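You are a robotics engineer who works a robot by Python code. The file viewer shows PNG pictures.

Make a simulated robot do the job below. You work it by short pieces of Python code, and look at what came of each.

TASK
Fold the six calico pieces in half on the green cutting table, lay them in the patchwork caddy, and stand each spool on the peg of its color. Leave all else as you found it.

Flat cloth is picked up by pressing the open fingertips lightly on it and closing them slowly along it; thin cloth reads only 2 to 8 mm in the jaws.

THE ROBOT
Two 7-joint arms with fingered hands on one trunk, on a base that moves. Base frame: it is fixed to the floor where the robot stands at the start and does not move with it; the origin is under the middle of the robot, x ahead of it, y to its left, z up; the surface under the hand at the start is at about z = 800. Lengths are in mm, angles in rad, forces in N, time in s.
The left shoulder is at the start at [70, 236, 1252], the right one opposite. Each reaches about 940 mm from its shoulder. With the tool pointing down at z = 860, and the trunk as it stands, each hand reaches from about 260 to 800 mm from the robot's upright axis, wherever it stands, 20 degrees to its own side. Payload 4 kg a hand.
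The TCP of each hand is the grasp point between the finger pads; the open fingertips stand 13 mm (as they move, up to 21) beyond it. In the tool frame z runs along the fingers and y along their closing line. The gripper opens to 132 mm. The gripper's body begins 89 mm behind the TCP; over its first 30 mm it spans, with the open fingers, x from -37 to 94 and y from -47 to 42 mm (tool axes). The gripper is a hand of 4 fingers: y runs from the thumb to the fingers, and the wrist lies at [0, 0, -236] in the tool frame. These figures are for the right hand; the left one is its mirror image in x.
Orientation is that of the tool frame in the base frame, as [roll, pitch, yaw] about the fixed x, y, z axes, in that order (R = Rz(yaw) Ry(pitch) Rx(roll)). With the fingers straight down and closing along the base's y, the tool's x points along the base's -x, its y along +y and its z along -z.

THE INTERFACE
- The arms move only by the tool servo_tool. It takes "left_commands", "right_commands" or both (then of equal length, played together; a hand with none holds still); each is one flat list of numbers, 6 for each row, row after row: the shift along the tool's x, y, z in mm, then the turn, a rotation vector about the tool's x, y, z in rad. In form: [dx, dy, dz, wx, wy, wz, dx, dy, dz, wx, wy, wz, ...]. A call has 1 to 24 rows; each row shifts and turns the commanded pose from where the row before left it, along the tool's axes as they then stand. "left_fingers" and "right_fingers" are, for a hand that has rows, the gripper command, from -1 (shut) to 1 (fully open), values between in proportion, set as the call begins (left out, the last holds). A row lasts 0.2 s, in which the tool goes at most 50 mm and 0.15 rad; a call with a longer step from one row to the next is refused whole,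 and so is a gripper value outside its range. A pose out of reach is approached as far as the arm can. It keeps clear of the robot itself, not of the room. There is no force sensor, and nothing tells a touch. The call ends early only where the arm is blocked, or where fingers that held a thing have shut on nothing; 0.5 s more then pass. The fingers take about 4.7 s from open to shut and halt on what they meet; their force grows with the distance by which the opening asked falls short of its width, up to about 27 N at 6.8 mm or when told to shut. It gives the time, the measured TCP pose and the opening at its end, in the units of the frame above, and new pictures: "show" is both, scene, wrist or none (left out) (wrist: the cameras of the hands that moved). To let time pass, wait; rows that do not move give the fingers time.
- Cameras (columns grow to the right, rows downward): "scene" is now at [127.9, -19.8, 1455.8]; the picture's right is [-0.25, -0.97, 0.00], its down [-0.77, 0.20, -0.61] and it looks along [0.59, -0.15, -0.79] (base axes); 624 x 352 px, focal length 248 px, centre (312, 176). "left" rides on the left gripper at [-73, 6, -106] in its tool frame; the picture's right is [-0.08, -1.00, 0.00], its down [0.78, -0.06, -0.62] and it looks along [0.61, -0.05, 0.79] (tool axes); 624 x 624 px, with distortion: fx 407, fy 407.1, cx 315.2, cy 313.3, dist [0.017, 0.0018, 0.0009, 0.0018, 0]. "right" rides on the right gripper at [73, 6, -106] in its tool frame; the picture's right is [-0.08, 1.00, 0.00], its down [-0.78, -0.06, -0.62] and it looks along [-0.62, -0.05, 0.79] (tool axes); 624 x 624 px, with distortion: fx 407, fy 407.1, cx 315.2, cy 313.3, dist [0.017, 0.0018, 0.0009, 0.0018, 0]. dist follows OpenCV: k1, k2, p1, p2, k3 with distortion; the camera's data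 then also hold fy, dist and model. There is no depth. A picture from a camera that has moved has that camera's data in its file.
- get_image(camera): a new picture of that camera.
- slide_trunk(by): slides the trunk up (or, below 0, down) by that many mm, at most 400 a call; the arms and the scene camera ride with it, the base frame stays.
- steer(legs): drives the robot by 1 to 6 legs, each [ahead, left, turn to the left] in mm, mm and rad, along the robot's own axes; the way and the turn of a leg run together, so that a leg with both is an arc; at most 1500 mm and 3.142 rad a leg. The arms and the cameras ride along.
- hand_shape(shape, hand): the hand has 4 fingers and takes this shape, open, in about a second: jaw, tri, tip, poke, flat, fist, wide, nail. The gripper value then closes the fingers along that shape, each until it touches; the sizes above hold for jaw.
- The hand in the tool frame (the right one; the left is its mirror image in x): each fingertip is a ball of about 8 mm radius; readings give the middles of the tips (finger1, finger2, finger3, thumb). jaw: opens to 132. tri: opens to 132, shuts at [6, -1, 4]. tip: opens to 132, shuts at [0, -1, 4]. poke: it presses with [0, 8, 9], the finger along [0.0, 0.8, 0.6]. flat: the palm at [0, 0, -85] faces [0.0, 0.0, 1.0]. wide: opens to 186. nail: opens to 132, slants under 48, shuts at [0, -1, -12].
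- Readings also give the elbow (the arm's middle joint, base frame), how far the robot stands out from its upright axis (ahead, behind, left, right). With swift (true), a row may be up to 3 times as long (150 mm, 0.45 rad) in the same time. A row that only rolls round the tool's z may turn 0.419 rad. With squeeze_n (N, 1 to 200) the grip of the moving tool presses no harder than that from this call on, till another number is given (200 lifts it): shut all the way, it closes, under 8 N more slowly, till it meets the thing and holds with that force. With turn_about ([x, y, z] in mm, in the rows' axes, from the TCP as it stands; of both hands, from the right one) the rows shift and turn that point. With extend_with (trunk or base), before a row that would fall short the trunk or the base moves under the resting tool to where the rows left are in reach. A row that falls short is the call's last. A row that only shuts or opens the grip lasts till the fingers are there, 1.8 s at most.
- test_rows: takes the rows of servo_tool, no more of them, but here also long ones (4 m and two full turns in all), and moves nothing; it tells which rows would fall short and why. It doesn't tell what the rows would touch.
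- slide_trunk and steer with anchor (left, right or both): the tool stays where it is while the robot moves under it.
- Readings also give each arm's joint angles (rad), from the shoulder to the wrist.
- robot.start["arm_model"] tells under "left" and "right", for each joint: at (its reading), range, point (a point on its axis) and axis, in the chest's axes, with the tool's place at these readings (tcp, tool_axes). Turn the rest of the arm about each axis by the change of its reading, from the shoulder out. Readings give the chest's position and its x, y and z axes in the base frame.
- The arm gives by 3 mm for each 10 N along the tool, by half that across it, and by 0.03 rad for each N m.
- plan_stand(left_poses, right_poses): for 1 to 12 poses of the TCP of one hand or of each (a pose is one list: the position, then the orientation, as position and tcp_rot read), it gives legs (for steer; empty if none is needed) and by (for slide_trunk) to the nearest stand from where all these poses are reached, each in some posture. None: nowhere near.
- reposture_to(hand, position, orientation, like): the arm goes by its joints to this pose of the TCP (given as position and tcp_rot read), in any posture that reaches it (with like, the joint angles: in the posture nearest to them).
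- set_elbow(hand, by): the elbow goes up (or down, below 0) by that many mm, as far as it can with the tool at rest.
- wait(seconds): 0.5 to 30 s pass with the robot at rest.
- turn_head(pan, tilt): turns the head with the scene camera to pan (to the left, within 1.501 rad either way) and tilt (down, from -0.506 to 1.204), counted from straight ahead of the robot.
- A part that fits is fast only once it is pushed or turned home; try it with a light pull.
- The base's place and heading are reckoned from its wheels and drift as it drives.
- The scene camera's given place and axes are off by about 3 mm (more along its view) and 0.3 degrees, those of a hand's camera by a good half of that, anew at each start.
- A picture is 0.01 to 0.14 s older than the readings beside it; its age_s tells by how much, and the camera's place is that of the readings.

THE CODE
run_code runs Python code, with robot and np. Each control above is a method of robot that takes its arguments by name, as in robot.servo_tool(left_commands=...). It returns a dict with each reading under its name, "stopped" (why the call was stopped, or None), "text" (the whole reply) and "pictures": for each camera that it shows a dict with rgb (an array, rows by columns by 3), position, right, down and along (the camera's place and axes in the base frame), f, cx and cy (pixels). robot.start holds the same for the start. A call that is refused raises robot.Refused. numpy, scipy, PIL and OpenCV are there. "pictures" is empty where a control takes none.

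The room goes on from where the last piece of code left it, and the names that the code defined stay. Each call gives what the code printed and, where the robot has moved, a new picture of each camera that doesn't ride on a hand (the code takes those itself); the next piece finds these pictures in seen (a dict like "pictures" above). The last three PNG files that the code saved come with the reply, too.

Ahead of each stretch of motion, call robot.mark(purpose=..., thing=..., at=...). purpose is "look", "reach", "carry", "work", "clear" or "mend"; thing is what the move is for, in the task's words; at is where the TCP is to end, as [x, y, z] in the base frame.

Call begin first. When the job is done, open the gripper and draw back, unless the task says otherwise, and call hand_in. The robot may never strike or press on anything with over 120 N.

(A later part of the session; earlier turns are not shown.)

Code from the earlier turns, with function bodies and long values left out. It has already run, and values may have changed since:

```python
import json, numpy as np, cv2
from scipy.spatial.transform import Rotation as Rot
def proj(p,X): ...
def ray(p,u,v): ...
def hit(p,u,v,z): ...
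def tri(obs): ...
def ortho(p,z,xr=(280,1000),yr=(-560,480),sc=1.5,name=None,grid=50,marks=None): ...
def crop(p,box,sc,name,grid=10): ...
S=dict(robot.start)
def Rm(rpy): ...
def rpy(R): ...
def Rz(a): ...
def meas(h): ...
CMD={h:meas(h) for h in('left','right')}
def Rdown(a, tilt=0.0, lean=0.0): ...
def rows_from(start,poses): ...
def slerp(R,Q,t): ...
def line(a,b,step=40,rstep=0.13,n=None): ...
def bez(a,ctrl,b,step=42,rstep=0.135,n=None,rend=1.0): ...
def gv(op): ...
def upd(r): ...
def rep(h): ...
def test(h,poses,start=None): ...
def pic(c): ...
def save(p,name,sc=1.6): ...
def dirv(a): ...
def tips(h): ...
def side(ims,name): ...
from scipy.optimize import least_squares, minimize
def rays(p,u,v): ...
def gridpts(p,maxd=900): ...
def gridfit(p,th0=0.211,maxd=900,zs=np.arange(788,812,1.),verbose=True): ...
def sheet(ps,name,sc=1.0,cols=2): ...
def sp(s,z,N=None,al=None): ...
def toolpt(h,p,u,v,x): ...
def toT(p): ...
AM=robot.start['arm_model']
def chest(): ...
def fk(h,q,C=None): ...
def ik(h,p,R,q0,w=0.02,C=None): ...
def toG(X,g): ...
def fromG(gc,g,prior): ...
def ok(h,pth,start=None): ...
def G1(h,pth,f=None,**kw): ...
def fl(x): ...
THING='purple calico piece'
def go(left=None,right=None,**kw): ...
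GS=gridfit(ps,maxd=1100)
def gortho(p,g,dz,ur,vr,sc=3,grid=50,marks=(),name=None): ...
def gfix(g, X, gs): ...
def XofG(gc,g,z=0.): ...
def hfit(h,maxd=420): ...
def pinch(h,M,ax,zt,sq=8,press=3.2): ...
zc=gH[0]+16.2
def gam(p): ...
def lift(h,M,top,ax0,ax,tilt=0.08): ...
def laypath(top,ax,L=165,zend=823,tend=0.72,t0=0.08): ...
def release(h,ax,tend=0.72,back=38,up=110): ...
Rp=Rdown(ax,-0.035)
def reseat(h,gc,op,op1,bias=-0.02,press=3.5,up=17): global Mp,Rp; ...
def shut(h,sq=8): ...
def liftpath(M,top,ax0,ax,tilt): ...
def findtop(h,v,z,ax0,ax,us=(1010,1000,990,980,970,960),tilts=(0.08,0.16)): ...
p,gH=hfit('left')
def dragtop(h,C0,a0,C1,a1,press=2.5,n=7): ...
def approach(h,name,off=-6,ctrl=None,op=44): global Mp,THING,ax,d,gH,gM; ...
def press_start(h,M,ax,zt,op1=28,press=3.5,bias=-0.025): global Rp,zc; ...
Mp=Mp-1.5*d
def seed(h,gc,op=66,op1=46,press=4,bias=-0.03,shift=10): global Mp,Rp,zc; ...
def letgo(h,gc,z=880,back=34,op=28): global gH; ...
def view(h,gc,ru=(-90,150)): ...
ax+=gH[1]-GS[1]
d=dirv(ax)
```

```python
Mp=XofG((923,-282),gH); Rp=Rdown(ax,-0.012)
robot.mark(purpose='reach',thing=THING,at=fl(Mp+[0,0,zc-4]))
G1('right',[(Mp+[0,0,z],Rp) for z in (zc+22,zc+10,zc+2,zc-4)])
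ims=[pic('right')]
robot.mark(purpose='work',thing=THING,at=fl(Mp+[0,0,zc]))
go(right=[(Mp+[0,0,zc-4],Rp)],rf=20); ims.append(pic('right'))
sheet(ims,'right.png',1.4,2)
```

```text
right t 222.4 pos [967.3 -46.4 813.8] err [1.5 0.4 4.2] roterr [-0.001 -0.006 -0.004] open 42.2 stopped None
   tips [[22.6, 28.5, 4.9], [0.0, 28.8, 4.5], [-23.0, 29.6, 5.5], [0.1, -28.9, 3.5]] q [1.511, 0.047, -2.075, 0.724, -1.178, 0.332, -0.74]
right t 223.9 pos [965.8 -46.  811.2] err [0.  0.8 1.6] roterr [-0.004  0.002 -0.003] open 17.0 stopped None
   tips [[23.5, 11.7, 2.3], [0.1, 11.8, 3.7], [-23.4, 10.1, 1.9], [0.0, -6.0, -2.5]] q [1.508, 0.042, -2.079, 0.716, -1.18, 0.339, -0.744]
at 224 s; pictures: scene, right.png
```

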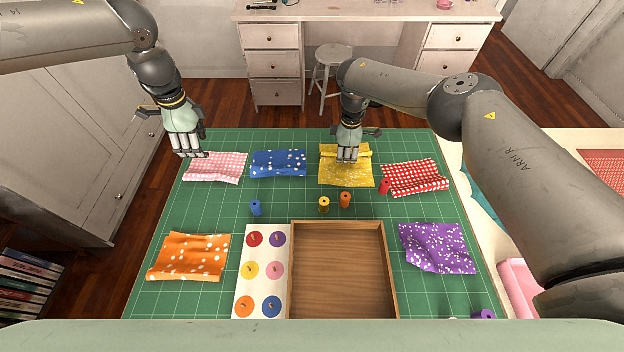

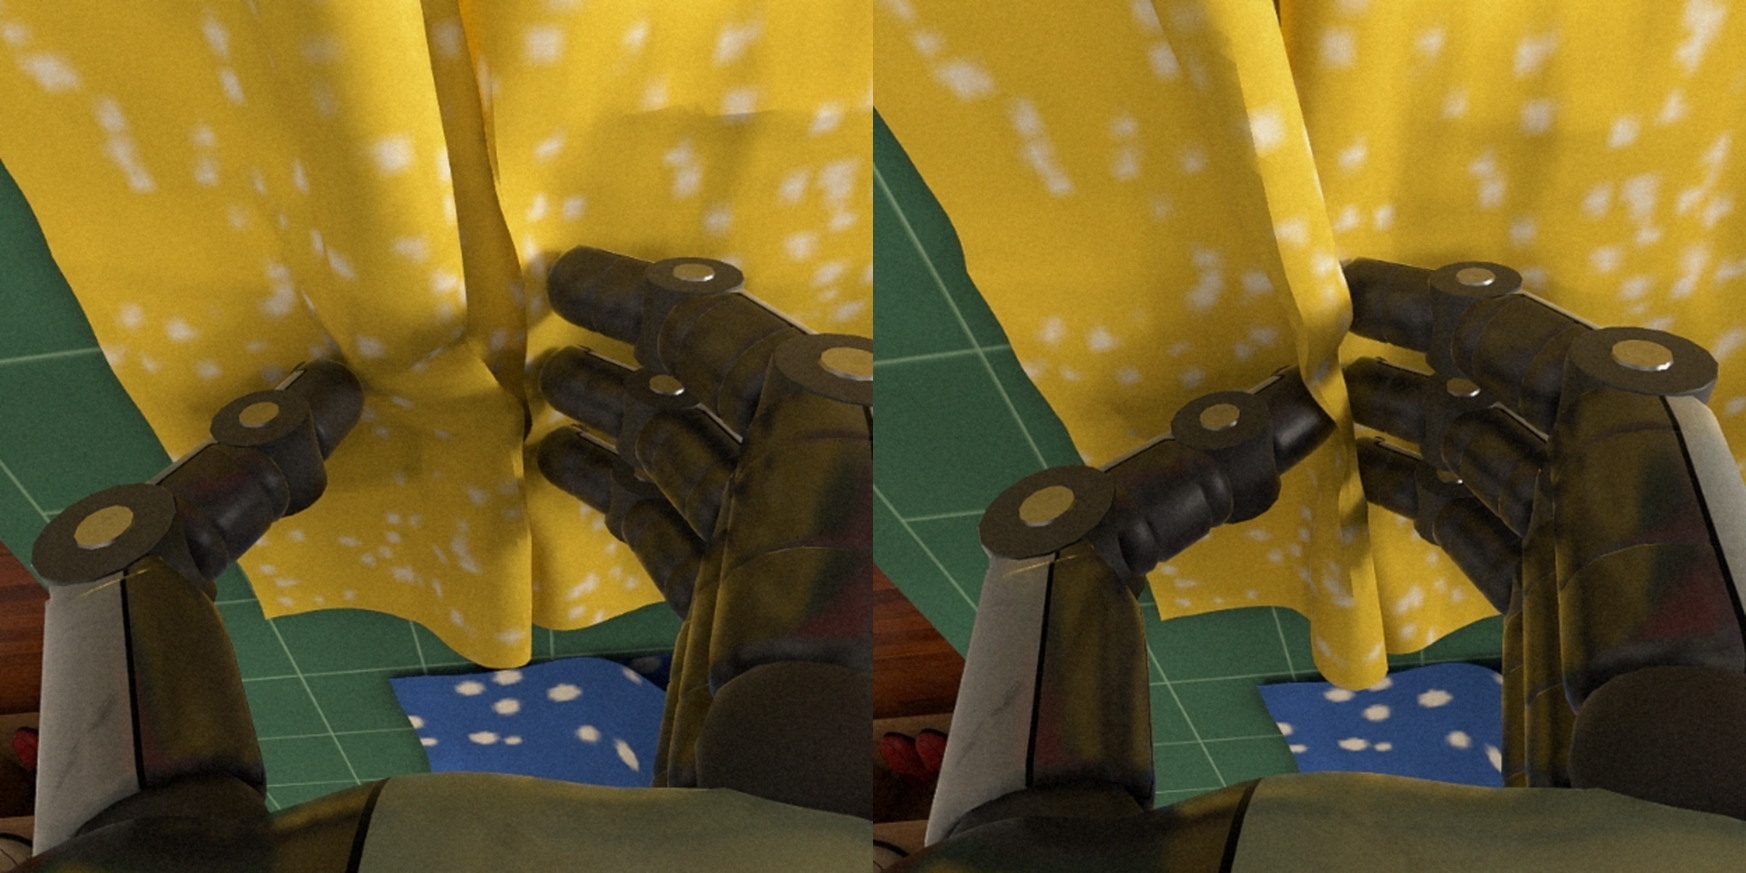

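```python
shut('right')
ax0=ax; ax=gH[1]; d=dirv(ax)
top,t0,pth,u=findtop('right',-284,965,ax0,ax,us=(1035,1025,1015,1005,995),tilts=(0.1,0.18,0.26)); print(u,t0)
robot.mark(purpose='work',thing=THING,at=fl(top))
G1('right',pth)
p=pic('right'); save(p,'right.png',1.3)
ps=pic('scene'); crop(ps,(285,50,425,190),7,'scene.png')
```

```text
right t 225.9 pos [966.3 -46.2 813.8] err [ 0.5  0.6 -0.1] roterr [-0.003  0.    -0.003] open 4.0 stopped None
   tips [[22.8, 7.1, 4.0], [-0.2, 8.9, 4.5], [-22.9, 5.4, 4.0], [-0.1, -7.6, 1.0]] q [1.515, 0.051, -2.072, 0.731, -1.183, 0.333, -0.74]
1035 0.1
right t 231.3 pos [1075.7  -25.   965.2] err [ 0.1 -0.3  0.2] roterr [ 0.004 -0.002 -0.002] open 1.2 stopped None
   tips [[23.5, 3.6, 4.5], [0.4, 9.3, 6.3], [-23.0, 3.7, 4.0], [-0.4, -8.1, 1.4]] q [1.356, -0.091, -0.056, 0.29, -0.716, -1.529, -2.309]
at 232 s; pictures: scene, right.png, scene.png
```

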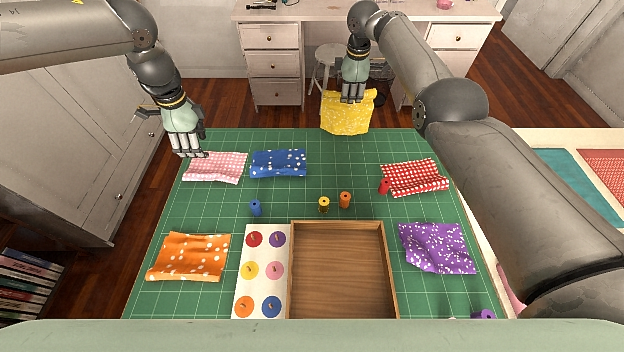

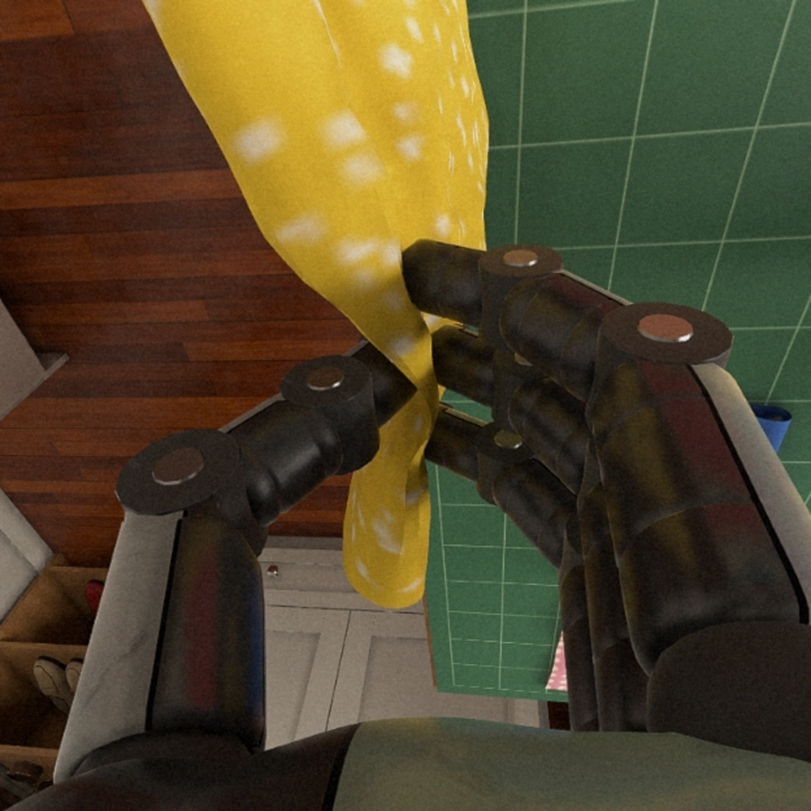

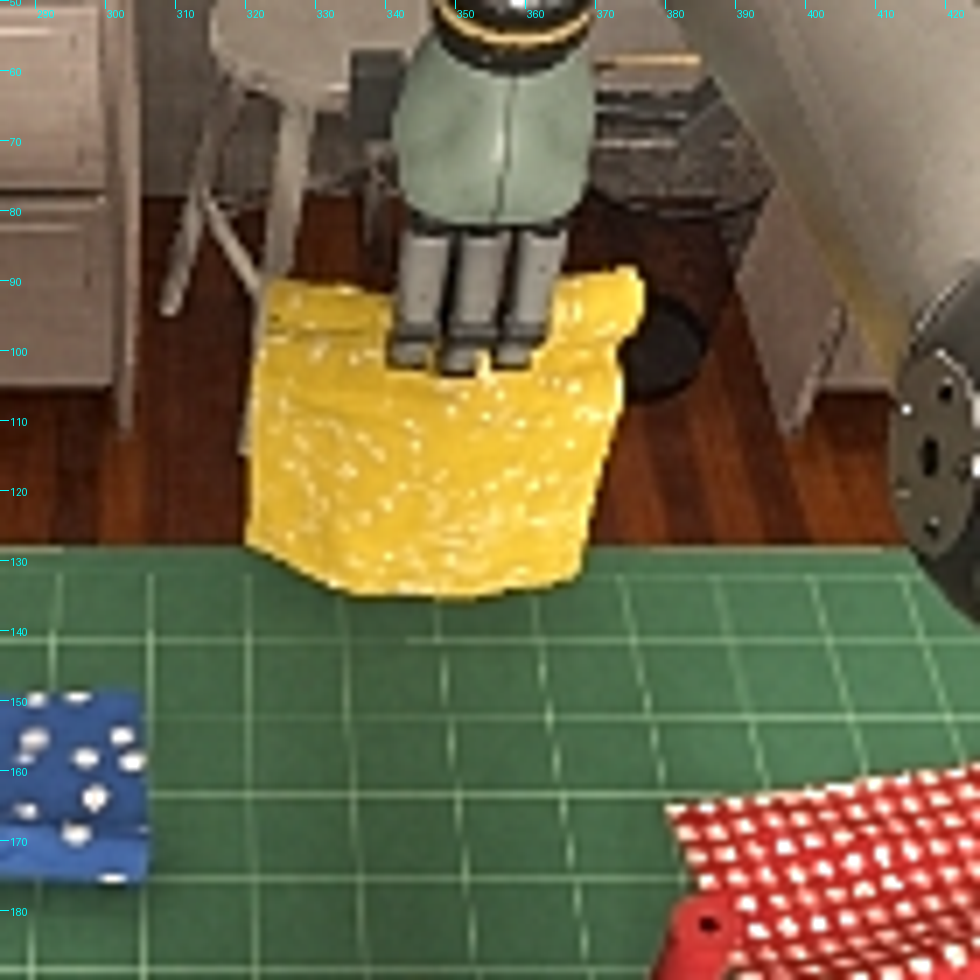

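```python
print(S['right_elbow'])
robot.mark(purpose='mend',thing=THING,at=fl(top))
r=robot.set_elbow(hand='right',by=150); upd(r); rep('right'); print(S['right_elbow'])
```

```text
[741.0, -192.0, 1211.0]
right t 232.8 pos [1076.   -24.2  965.4] err [0.4 0.5 0.4] roterr [ 0.004 -0.001 -0.002] open 1.2 stopped None
   tips [[23.5, 3.6, 4.5], [0.4, 9.3, 6.3], [-23.0, 3.7, 4.0], [-0.4, -8.1, 1.4]] q [1.447, -0.094, -0.12, 0.11, -0.7, -1.417, -2.314]
[743.0, -189.0, 1244.9]
at 233 s; pictures: scene
```

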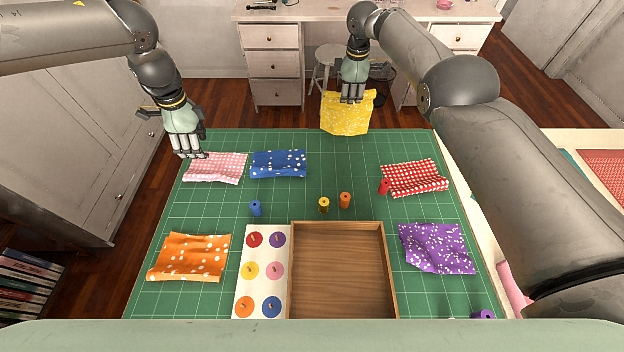

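```python
ps=pic('scene'); save(ps,'s.png'); pr=pic('right'); save(pr,'r.png',1.2)
```

```text
at 233 s; pictures: s.png, r.png
```

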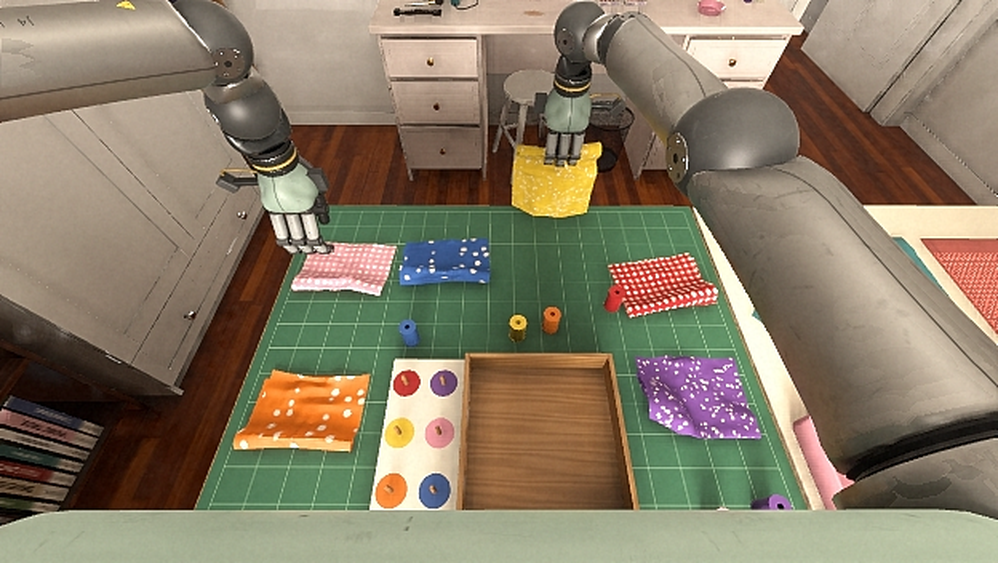

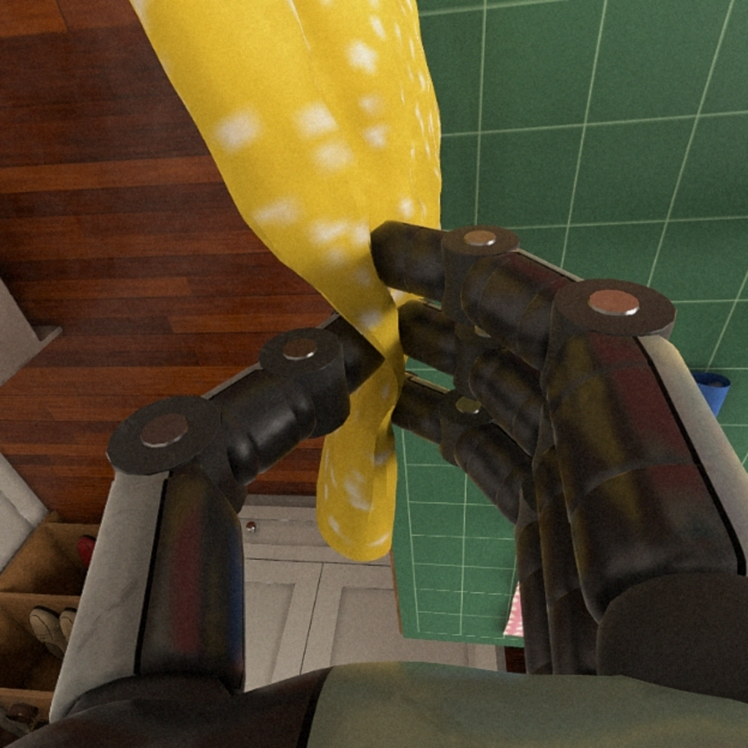

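```python
np.set_printoptions(precision=2,suppress=True,linewidth=150)
q0=np.array(S['right_joint angles']); P,R=meas('right')
def ikfix(h,p,R,q0,j,val,C=None):
    rg=np.array(AM[h]['range']); idx=[i for i in range(7) if i!=j]
    def f(x):
        q=np.insert(x,j,val); a,T,_=fk(h,q,C); return np.r_[(a-p)/100,Rot.from_matrix(T@R.T).as_rotvec()*3]
    o=least_squares(f,np.clip(q0[idx],rg[idx,0]+.01,rg[idx,1]-.01),bounds=(rg[idx,0],rg[idx,1]))
    return np.insert(o.x,j,val),np.linalg.norm(o.fun[:3])*100,np.linalg.norm(o.fun[3:6])/3
print(fk('right',q0)[0],P)
for pp,RR in[(P,R),(P-10*dirv(ax)+[0,0,-8],Rdown(ax,0.14))]:
    q=q0.copy()
    for v in np.arange(-0.12,-2.4,-0.25):
        q,e1,e2=ikfix('right',pp,RR,q,2,v); print(q,round(e1,1),round(e2,3),fk('right',q)[2][3])
```

```text
[1072.24  -24.14  968.01] [1076.   -24.2  965.4]
[ 1.47 -0.11 -0.12  0.05 -0.58 -1.39 -2.42] 0.0 0.0 [ 742.37 -182.04 1254.37]
[ 1.5  -0.07 -0.37  0.03 -1.05 -1.17 -1.95] 12.7 0.056 [ 743.44 -185.14 1262.24]
[ 1.53 -0.07 -0.62  0.03 -1.24 -0.94 -1.73] 19.9 0.079 [ 741.2  -179.34 1268.39]
[ 1.56 -0.08 -0.87  0.03 -1.33 -0.7  -1.6 ] 24.0 0.089 [ 737.44 -170.01 1272.2 ]
[ 1.57 -0.09 -1.12  0.07 -1.39 -0.46 -1.48] 26.2 0.093 [ 735.15 -164.26 1270.44]
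[ 1.58 -0.08 -1.37  0.14 -1.41 -0.22 -1.37] 26.9 0.093 [ 735.09 -163.84 1267.22]
[ 1.6  -0.08 -1.62  0.2  -1.4   0.02 -1.26] 26.4 0.091 [ 734.99 -163.56 1266.33]
[ 1.63 -0.09 -1.87  0.26 -1.36  0.26 -1.16] 24.8 0.085 [ 734.72 -163.02 1267.5 ]
[ 1.66 -0.1  -2.12  0.32 -1.28  0.5  -1.03] 22.0 0.076 [ 734.08 -161.78 1270.41]
[ 1.69 -0.12 -2.37  0.37 -1.14  0.72 -0.87] 17.6 0.062 [ 732.8  -159.27 1274.11]
[ 1.33 -0.07 -0.12  0.32 -0.94 -1.46 -2.08] 0.0 0.0 [ 742.95 -196.33 1204.19]
[ 1.49 -0.08 -0.37  0.03 -1.04 -1.17 -1.97] 3.1 0.014 [ 743.08 -184.   1258.78]
[ 1.52 -0.08 -0.62  0.03 -1.22 -0.94 -1.74] 9.9 0.039 [ 740.66 -177.59 1264.57]
[ 1.55 -0.09 -0.87  0.03 -1.32 -0.7  -1.61] 13.8 0.051 [ 736.83 -168.09 1268.16]
[ 1.56 -0.1  -1.12  0.07 -1.37 -0.47 -1.49] 15.9 0.056 [ 734.3  -161.94 1266.45]
[ 1.57 -0.09 -1.37  0.14 -1.4  -0.23 -1.37] 16.6 0.058 [ 734.1  -161.3  1263.11]
[ 1.59 -0.09 -1.62  0.2  -1.39  0.01 -1.26] 16.1 0.055 [ 733.92 -160.84 1262.04]
[ 1.62 -0.1  -1.87  0.26 -1.35  0.25 -1.15] 14.6 0.05 [ 733.59 -160.13 1263.02]
[ 1.65 -0.11 -2.12  0.32 -1.27  0.48 -1.03] 11.9 0.041 [ 732.9  -158.71 1265.71]
[ 1.67 -0.13 -2.37  0.37 -1.14  0.7  -0.87] 7.6 0.027 [ 731.57 -156.01 1269.16]
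at 233 s; pictures: none, as the robot has not moved
```

```python
LP=laypath(top,ax,L=158,t0=0.1)
for k in (2,3,4):
    pp,RR=LP[k]; print('row',k,pp,toG(pp,gH))
    q,_,_=ikfix('right',pp,RR,q0,2,-0.12)
    for v in np.arange(-0.12,-2.4,-0.3):
        q,e1,e2=ikfix('right',pp,RR,q,2,v); print(q,round(e1,1),round(e2,3),fk('right',q)[2][3])
print(test('right',LP))
```

```text
row 2 [1040.07  -32.5   922.04] [ 998.61 -284.  ]
[ 1.21 -0.05 -0.12  0.47 -1.2  -1.48 -1.83] 0.0 0.0 [ 736.05 -204.9  1162.22]
[ 1.35 -0.03 -0.42  0.27 -1.28 -1.17 -1.69] 0.0 0.0 [ 744.79 -200.79 1207.15]
[ 1.48 -0.09 -0.72  0.03 -1.26 -0.85 -1.68] 0.0 0.0 [ 738.72 -172.61 1248.63]
[ 1.51 -0.11 -1.02  0.04 -1.34 -0.57 -1.54] 3.2 0.012 [ 733.75 -160.51 1250.7 ]
[ 1.52 -0.1  -1.32  0.12 -1.39 -0.29 -1.39] 4.4 0.015 [ 733.03 -159.19 1245.7 ]
[ 1.54 -0.1  -1.62  0.2  -1.38 -0.   -1.26] 4.0 0.014 [ 732.62 -158.41 1243.99]
[ 1.57 -0.11 -1.92  0.27 -1.33  0.28 -1.12] 2.1 0.007 [ 732.14 -157.25 1245.21]
[ 1.66 -0.06 -2.22  0.52 -1.16  0.52 -0.85] 0.0 0.0 [ 740.72 -177.93 1266.81]
row 3 [1023.23  -36.21  907.72] [ 981.38 -284.  ]
[ 1.1  -0.03 -0.12  0.65 -1.41 -1.5  -1.62] 0.0 0.0 [ 725.58 -211.58 1127.24]
[ 1.2   0.03 -0.42  0.56 -1.47 -1.2  -1.46] 1.2 0.001 [ 738.86 -220.94 1157.17]
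[ 1.28  0.06 -0.72  0.53 -1.47 -0.91 -1.36] 2.8 0.003 [ 745.76 -223.25 1180.85]
[ 1.35  0.1  -1.02  0.58 -1.47 -0.63 -1.23] 0.5 0.0 [ 750.44 -229.48 1197.05]
[ 1.43  0.12 -1.32  0.64 -1.42 -0.36 -1.11] 0.0 0.0 [ 754.   -233.01 1216.09]
[ 1.52  0.13 -1.62  0.71 -1.34 -0.09 -0.98] 0.0 0.0 [ 756.31 -234.9  1238.13]
[ 1.62  0.12 -1.92  0.81 -1.21  0.15 -0.82] 0.0 0.0 [ 756.61 -234.16 1264.47]
[ 1.74  0.09 -2.22  0.91 -1.02  0.36 -0.63] 0.0 0.0 [ 753.33 -228.   1294.96]
row 4 [1006.4   -39.92  893.4 ] [ 964.14 -284.  ]
[ 0.96 -0.03 -0.12  0.87 -1.47 -1.52 -1.55] 6.1 0.004 [ 704.72 -218.09 1082.35]
[ 1.06  0.06 -0.42  0.8  -1.47 -1.24 -1.41] 13.6 0.003 [ 724.62 -237.38 1110.91]
[ 1.14  0.14 -0.72  0.81 -1.47 -0.95 -1.26] 13.6 0.006 [ 737.54 -254.27 1134.57]
[ 1.24  0.22 -1.02  0.91 -1.47 -0.69 -1.07] 3.1 0.005 [ 748.11 -273.46 1159.86]
[ 1.36  0.26 -1.32  0.97 -1.39 -0.44 -0.95] 0.0 0.0 [ 756.48 -281.41 1192.62]
[ 1.49  0.27 -1.62  1.02 -1.28 -0.21 -0.82] 0.0 0.0 [ 761.33 -282.37 1228.08]
[ 1.63  0.24 -1.92  1.09 -1.13  0.   -0.68] 0.0 0.0 [ 762.   -275.5  1265.98]
[ 1.76  0.18 -2.22  1.16 -0.93  0.19 -0.5 ] 0.0 0.0 [ 757.31 -259.32 1304.64]
every row is in reach
right fingertips at the last pose, as now bent (base frame): [[926.0, -81.0, 818.0], [919.0, -59.0, 813.0], [916.0, -36.0, 818.0], [929.0, -57.0, 827.0]]
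at 233 s; pictures: scene
```

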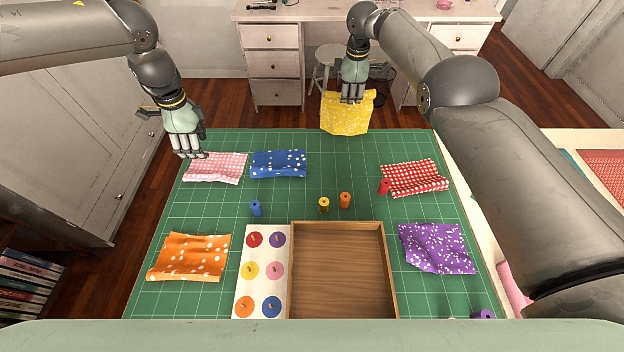

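```python
d=dirv(ax)
for s,z,t in[(40,922,0.2),(45,918,0.2),(48,915,0.22),(54,908,0.24)]:
    pp=np.array([top[0],top[1],0])-s*d+[0,0,z]; RR=Rdown(ax,t); print(s,z,t)
    q,_,_=ikfix('right',pp,RR,q0,2,-0.12)
    for v in np.arange(-0.12,-2.4,-0.3):
        q,e1,e2=ikfix('right',pp,RR,q,2,v); print(q,round(e1,1),round(e2,3),fk('right',q)[2][3])
```

```text
40 922 0.2
[ 1.13 -0.04 -0.12  0.62 -1.33 -1.49 -1.7 ] 0.0 0.0 [ 729.34 -209.97 1137.86]
[ 1.24  0.02 -0.42  0.51 -1.42 -1.2  -1.52] 0.0 0.0 [ 742.1  -217.32 1171.75]
[ 1.33  0.05 -0.72  0.47 -1.44 -0.91 -1.4 ] 0.0 0.0 [ 747.43 -217.86 1195.09]
[ 1.4   0.06 -1.02  0.48 -1.44 -0.62 -1.29] 0.0 0.0 [ 749.93 -216.56 1212.88]
[ 1.47  0.07 -1.32  0.52 -1.41 -0.34 -1.18] 0.0 0.0 [ 751.58 -216.51 1228.27]
[ 1.54  0.08 -1.62  0.6  -1.34 -0.07 -1.04] 0.0 0.0 [ 753.09 -218.5  1245.27]
[ 1.63  0.08 -1.92  0.71 -1.23  0.18 -0.88] 0.0 0.0 [ 753.59 -220.41 1267.39]
[ 1.74  0.06 -2.22  0.83 -1.03  0.39 -0.67] 0.0 0.0 [ 751.05 -218.2  1295.39]
45 918 0.2
[ 1.12 -0.04 -0.12  0.64 -1.37 -1.5  -1.66] 0.0 0.0 [ 727.87 -210.79 1133.45]
[ 1.22  0.02 -0.42  0.55 -1.45 -1.2  -1.48] 0.0 0.0 [ 740.82 -219.76 1164.8 ]
[ 1.3   0.06 -0.72  0.52 -1.47 -0.91 -1.36] 0.0 0.0 [ 747.09 -222.93 1187.22]
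[ 1.38  0.08 -1.02  0.54 -1.45 -0.63 -1.25] 0.0 0.0 [ 750.76 -224.35 1205.75]
[ 1.45  0.1  -1.32  0.59 -1.42 -0.35 -1.14] 0.0 0.0 [ 753.35 -226.   1223.44]
[ 1.54  0.11 -1.62  0.67 -1.34 -0.09 -1.01] 0.0 0.0 [ 755.15 -227.93 1243.38]
[ 1.63  0.11 -1.92  0.76 -1.22  0.16 -0.85] 0.0 0.0 [ 755.33 -228.26 1267.9 ]
[ 1.74  0.08 -2.22  0.88 -1.02  0.37 -0.64] 0.0 0.0 [ 752.14 -223.77 1297.24]
48 915 0.22
[ 1.09 -0.03 -0.12  0.69 -1.41 -1.5  -1.62] 0.0 0.0 [ 724.1  -212.59 1123.09]
[ 1.19  0.04 -0.42  0.61 -1.47 -1.21 -1.45] 1.4 0.001 [ 738.44 -224.1  1153.42]
[ 1.27  0.08 -0.72  0.59 -1.47 -0.92 -1.34] 2.9 0.002 [ 746.24 -229.13 1177.3 ]
[ 1.35  0.12 -1.02  0.64 -1.46 -0.64 -1.2 ] 0.0 0.0 [ 751.71 -237.26 1195.51]
[ 1.43  0.14 -1.32  0.69 -1.41 -0.37 -1.09] 0.0 0.0 [ 755.59 -240.9  1217.13]
[ 1.53  0.15 -1.62  0.76 -1.32 -0.11 -0.96] 0.0 0.0 [ 757.85 -242.56 1241.5 ]
[ 1.64  0.14 -1.92  0.85 -1.19  0.12 -0.8 ] 0.0 0.0 [ 757.64 -240.65 1269.66]
[ 1.75  0.11 -2.22  0.95 -1.    0.33 -0.61] 0.0 0.0 [ 753.57 -232.77 1301.14]
54 908 0.24
[ 1.04 -0.03 -0.12  0.76 -1.45 -1.51 -1.58] 0.0 0.0 [ 718.18 -214.97 1108.75]
[ 1.14  0.05 -0.42  0.68 -1.47 -1.22 -1.43] 5.1 0.003 [ 734.37 -228.84 1138.48]
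[ 1.23  0.1  -0.72  0.67 -1.47 -0.93 -1.31] 6.2 0.002 [ 744.07 -237.93 1162.36]
[ 1.31  0.16 -1.02  0.75 -1.47 -0.66 -1.15] 0.1 0.0 [ 751.41 -251.45 1182.39]
[ 1.41  0.19 -1.32  0.8  -1.4  -0.4  -1.03] 0.0 0.0 [ 756.84 -256.96 1208.22]
[ 1.52  0.2  -1.62  0.86 -1.3  -0.15 -0.91] 0.0 0.0 [ 759.9  -258.3  1237.15]
[ 1.64  0.18 -1.92  0.94 -1.16  0.08 -0.75] 0.0 0.0 [ 759.74 -254.26 1269.2 ]
[ 1.76  0.13 -2.22  1.03 -0.97  0.27 -0.56] 0.0 0.0 [ 755.14 -242.94 1303.28]
at 233 s; pictures: none, as the robot has not moved
```

```python
t_=np.array([top[0],top[1],0.])
robot.mark(purpose='work',thing=THING,at=fl(t_-158*d+[0,0,823]))
pth=[(t_-s*d+[0,0,z],Rdown(ax,t)) for s,z,t in[(10,951,0.12),(23,936,0.16),(38,922,0.2)]]
G1('right',pth); print(S['right_joint angles'],S['right_elbow'])
if S['right_joint angles'][2]>-1.5:
    r=robot.set_elbow(hand='right',by=float(1295-S['right_elbow'][2])); upd(r); print(r['text'][:600])
    print(S['right_joint angles'],S['right_elbow'],meas('right')[0]-CMD['right'][0])
save(pic('right'),'r.png',1.2)
```

```text
right t 235.1 pos [1038.9  -32.6  922.8] err [0.4 0.3 0.8] roterr [-0.    0.01 -0.  ] open 1.2 stopped None
   tips [[23.5, 3.6, 4.5], [0.4, 9.3, 6.3], [-23.0, 3.7, 4.0], [-0.4, -8.1, 1.4]] q [1.169, -0.03, -0.166, 0.581, -1.374, -1.452, -1.641]
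[1.169, -0.03, -0.166, 0.581, -1.374, -1.452, -1.641] [732.8, -212.9, 1148.1]
time: 238.3
left_position: [786.6, 345.0, 960.1]
left_tcp_rot: [-3.087, 0.002, -1.34]
left_opening: 44.2
left_shape: jaw
left_fingertips: [[-23.5, 29.7, 5.7], [-0.4, 29.6, 4.6], [23.0, 30.4, 4.8], [0.2, -31.2, 3.3]]
left_joint angles: [1.937, 0.777, -2.086, 1.616, -1.267, 0.202, -0.756]
left_elbow: [503.2, 431.8, 1339.0]
right_position: [1038.3, -32.5, 923.2]
right_tcp_rot: [-2.941, 0.002, -1.353]
right_opening: 1.2
right_shape: jaw
right_fingertips: [[23.5, 3.6, 4.5], [0.4, 9.3, 6.3], [-23.0, 3.7, 4.0], [-0.4, -8.1, 1.4]]
right_joint angles: [1.723, 0.079, -2.15, 0.831, -1.084, 0.337, -0.705]
[1.723, 0.079, -2.15, 0.831, -1.084, 0.337, -0.705] [750.9, -224.8, 1292.9] [-0.19  0.35  1.2 ]
at 238 s; pictures: scene, r.png
```

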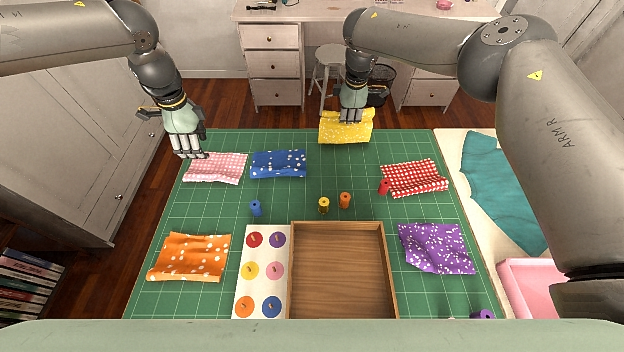

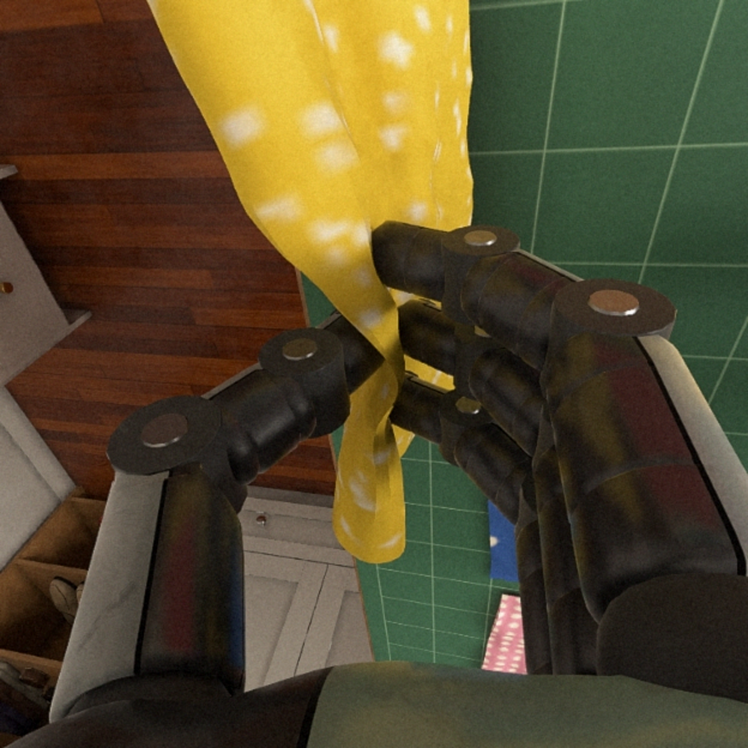

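```python
ps=pic('scene'); crop(ps,(300,90,400,170),9,'c.png')
for uv in[(320,141),(345,144),(370,141)]: print(toG(hit(ps,*uv,797),GS))
print(toG(meas('right')[0],GS))
```

```text
[1005.57 -199.02]
[ 991.21 -288.7 ]
[1006.25 -380.58]
[ 992.65 -285.1 ]
at 238 s; pictures: c.png
```

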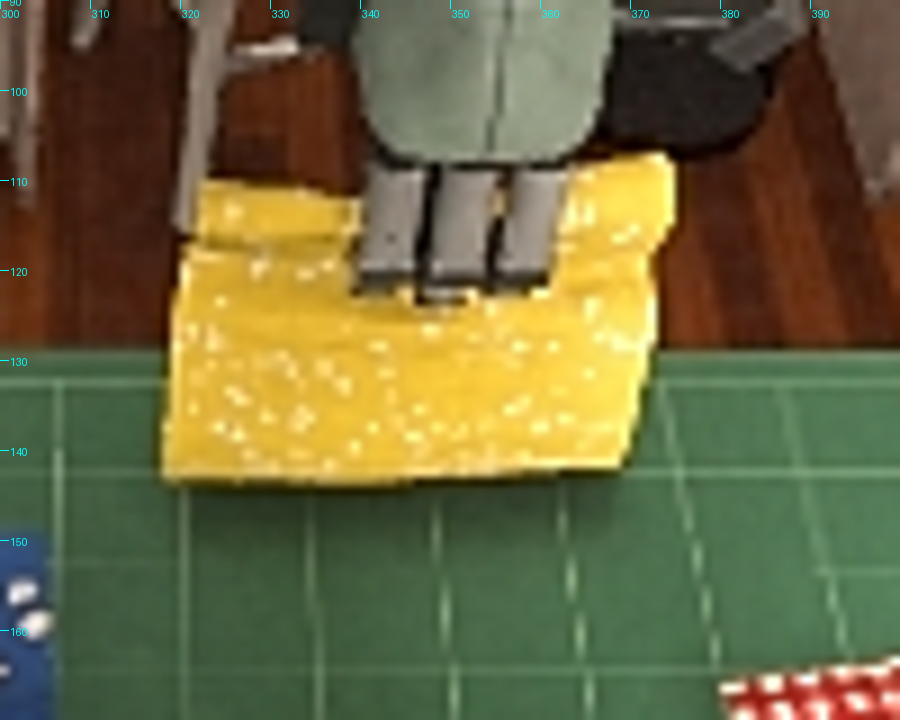

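```python
pth=[(t_-s*d+[0,0,z],Rdown(ax,t)) for s,z,t in[(55,908,0.23),(72,894,0.28),(90,879,0.36),(108,864,0.46),(125,849,0.56),(140,836,0.64),(152,827,0.70),(160,823,0.72)]]
G1('right',pth)
view('right',(930,-284),(-110,130))
```

```text
right t 240.5 pos [919.  -60.1 824. ] err [-0.3 -1.   1. ] roterr [ 0. -0. -0.] open 1.2 stopped None
   tips [[23.5, 3.6, 4.5], [0.4, 9.3, 6.3], [-23.0, 3.7, 4.0], [-0.4, -8.1, 1.4]] q [1.578, 0.421, -2.183, 1.798, -0.754, -0.824, -0.325]
at 241 s; pictures: scene, o1.png, right.png
```

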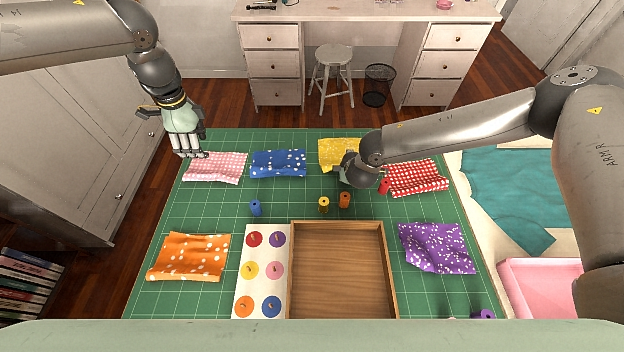

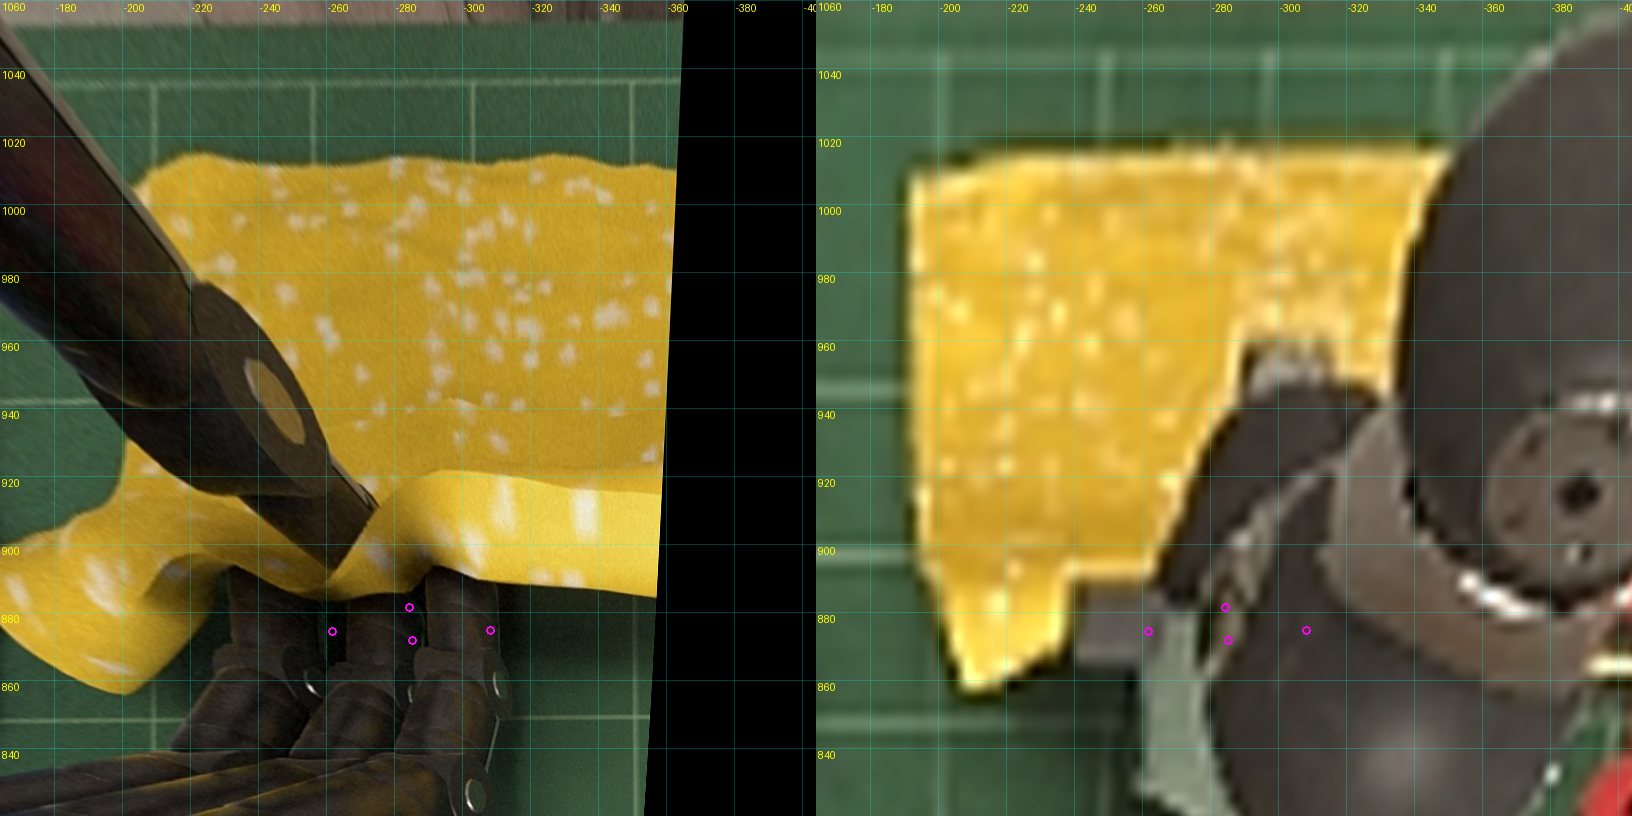

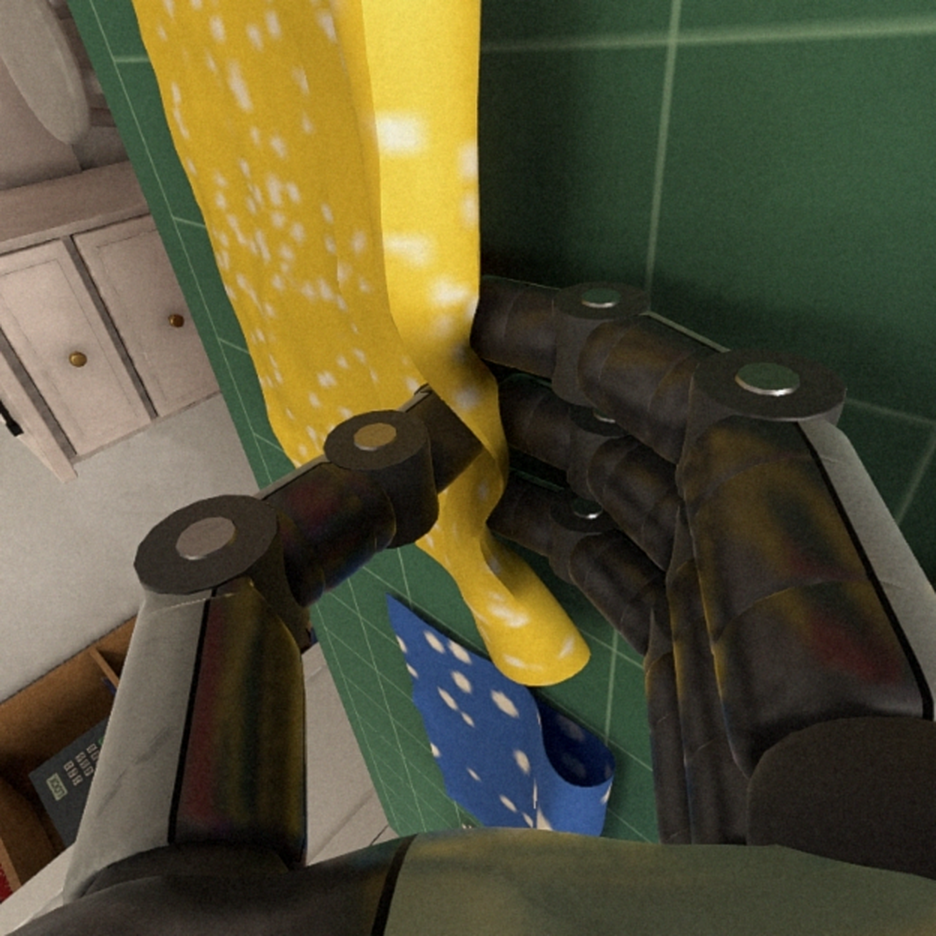

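```python
letgo('right',(935,-284),z=872)
```

```text
right t 243.7 pos [978.6 -46.3 872.6] err [ 0.7 -0.1  0.6] roterr [ 0.  0. -0.] open 27.0 stopped None
   tips [[23.4, 22.4, 5.2], [0.8, 22.0, 4.8], [-23.0, 21.9, 5.4], [-0.1, -22.1, 3.9]] q [1.663, 0.255, -2.016, 1.192, -1.093, 0.07, -0.576]
n 3133 z,th,u0,v0 [796.67   0.22  10.06 -24.18] med res 0.47
[array([ 913.83, -307.5 ]), array([ 914.3, -284.9]), array([ 914.68, -261.1 ]), array([ 957.37, -284.32])]
at 244 s; pictures: scene, o1.png, right.png
```

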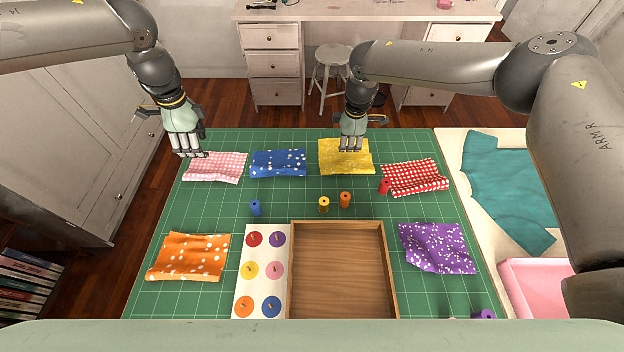

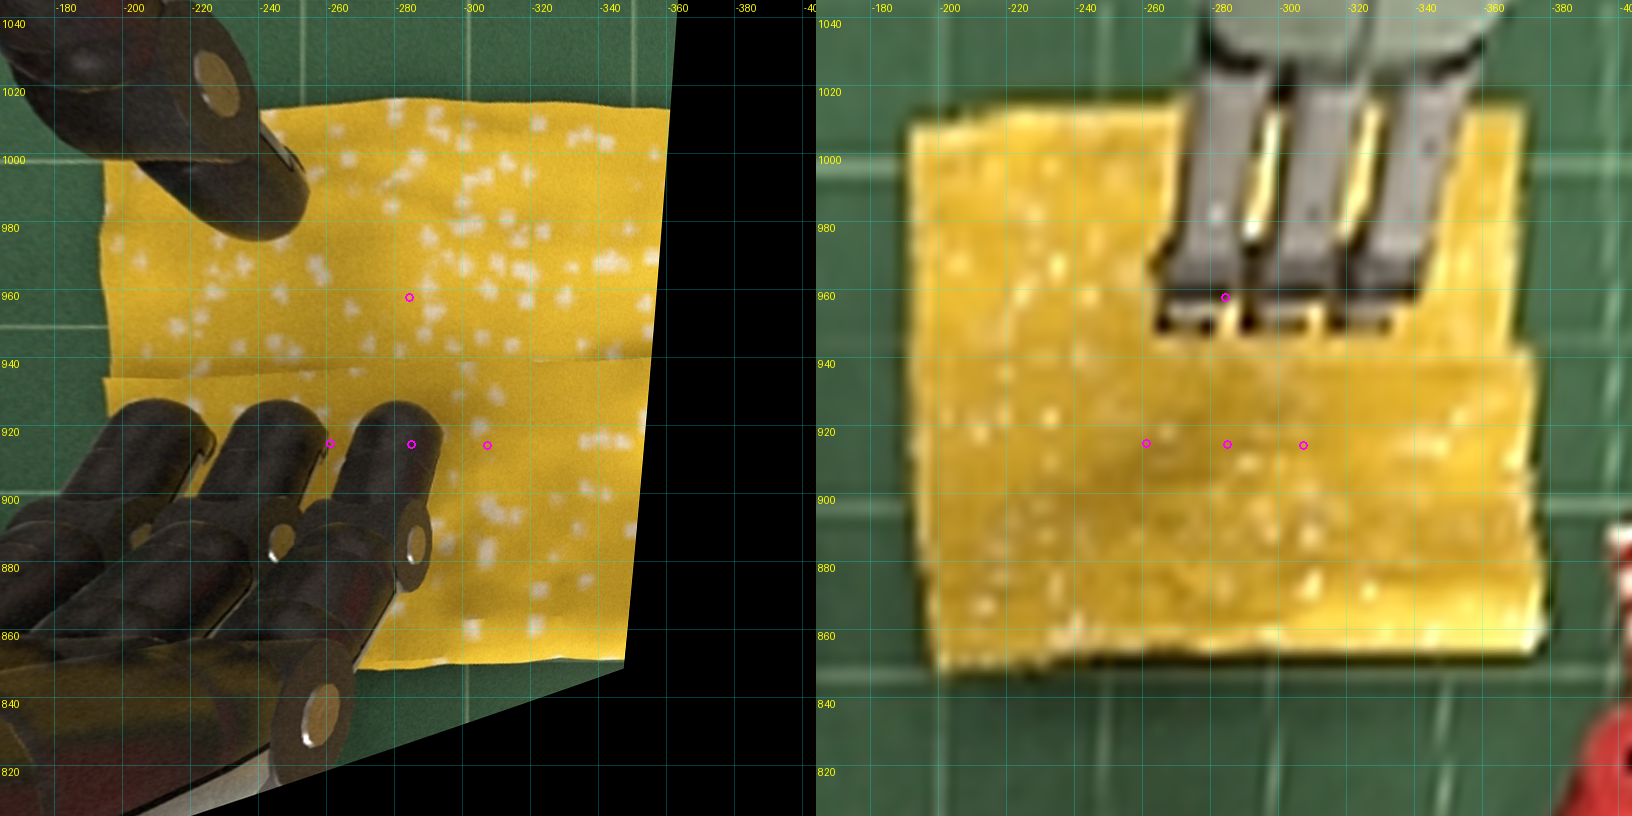

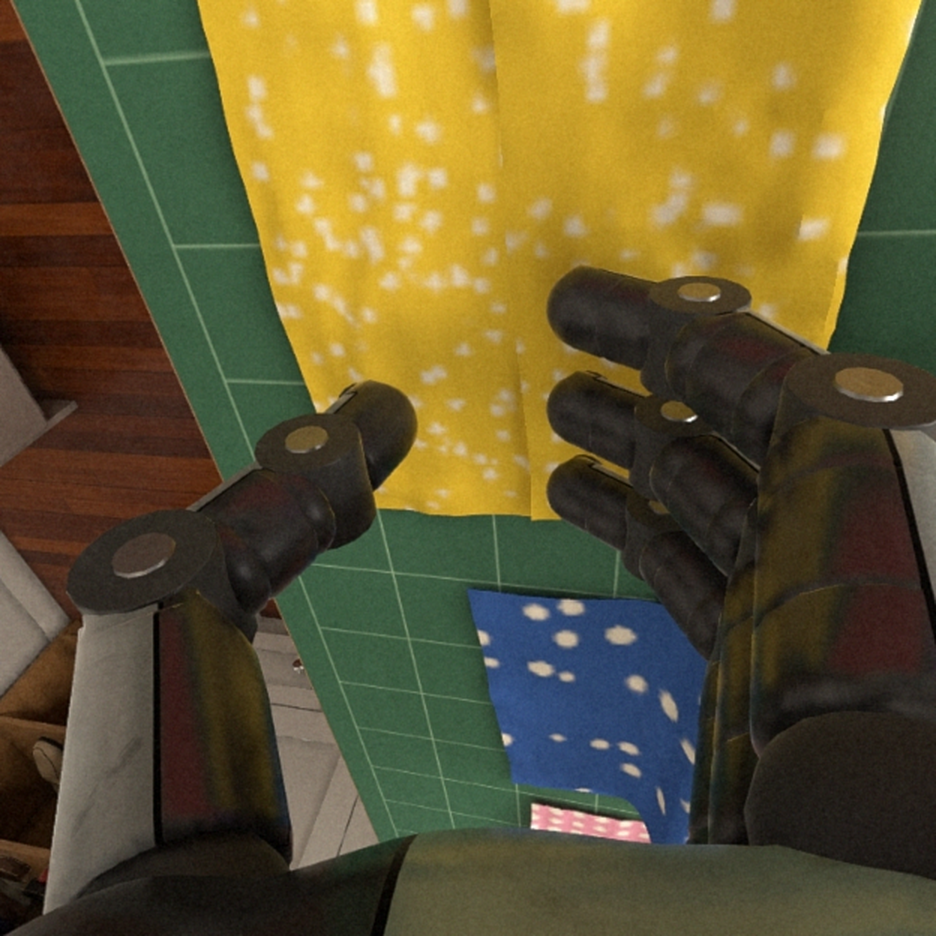

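```python
q=np.array(S['right_joint angles'])
for u in (915,950,990):
    pp=XofG((u+20.5,-284),gH,816); q,e1,e2=ik('right',pp,Rdown(gH[1],0.2),q); print(u,q,e1,e2)
dragtop('right',(914,-284),0.02,(989,-283),-0.005,press=2.5,n=8)
view('right',(950,-284),(-110,110))
```

```text
915 [ 1.56  0.21 -2.06  1.08 -1.    0.05 -0.62] 0.004735097067149227 7.811720397502697e-06
950 [ 1.53  0.1  -2.11  0.83 -0.99  0.18 -0.71] 0.01472656799448741 4.646545633627761e-05
990 [ 1.48 -0.11 -2.44  0.43 -0.85  0.56 -0.67] 0.08072494952017305 0.00024406974403951343
right t 246.8 pos [1053.4  -28.   818.9] err [2.3 0.9 3.1] roterr [-0.    0.01 -0.  ] open 26.5 stopped None
   tips [[23.4, 22.4, 5.2], [0.8, 22.0, 4.8], [-22.4, 22.4, 5.5], [0.1, -24.4, 3.7]] q [1.435, -0.157, -2.402, 0.288, -0.935, 0.572, -0.771]
at 247 s; pictures: scene, o1.png, right.png
```

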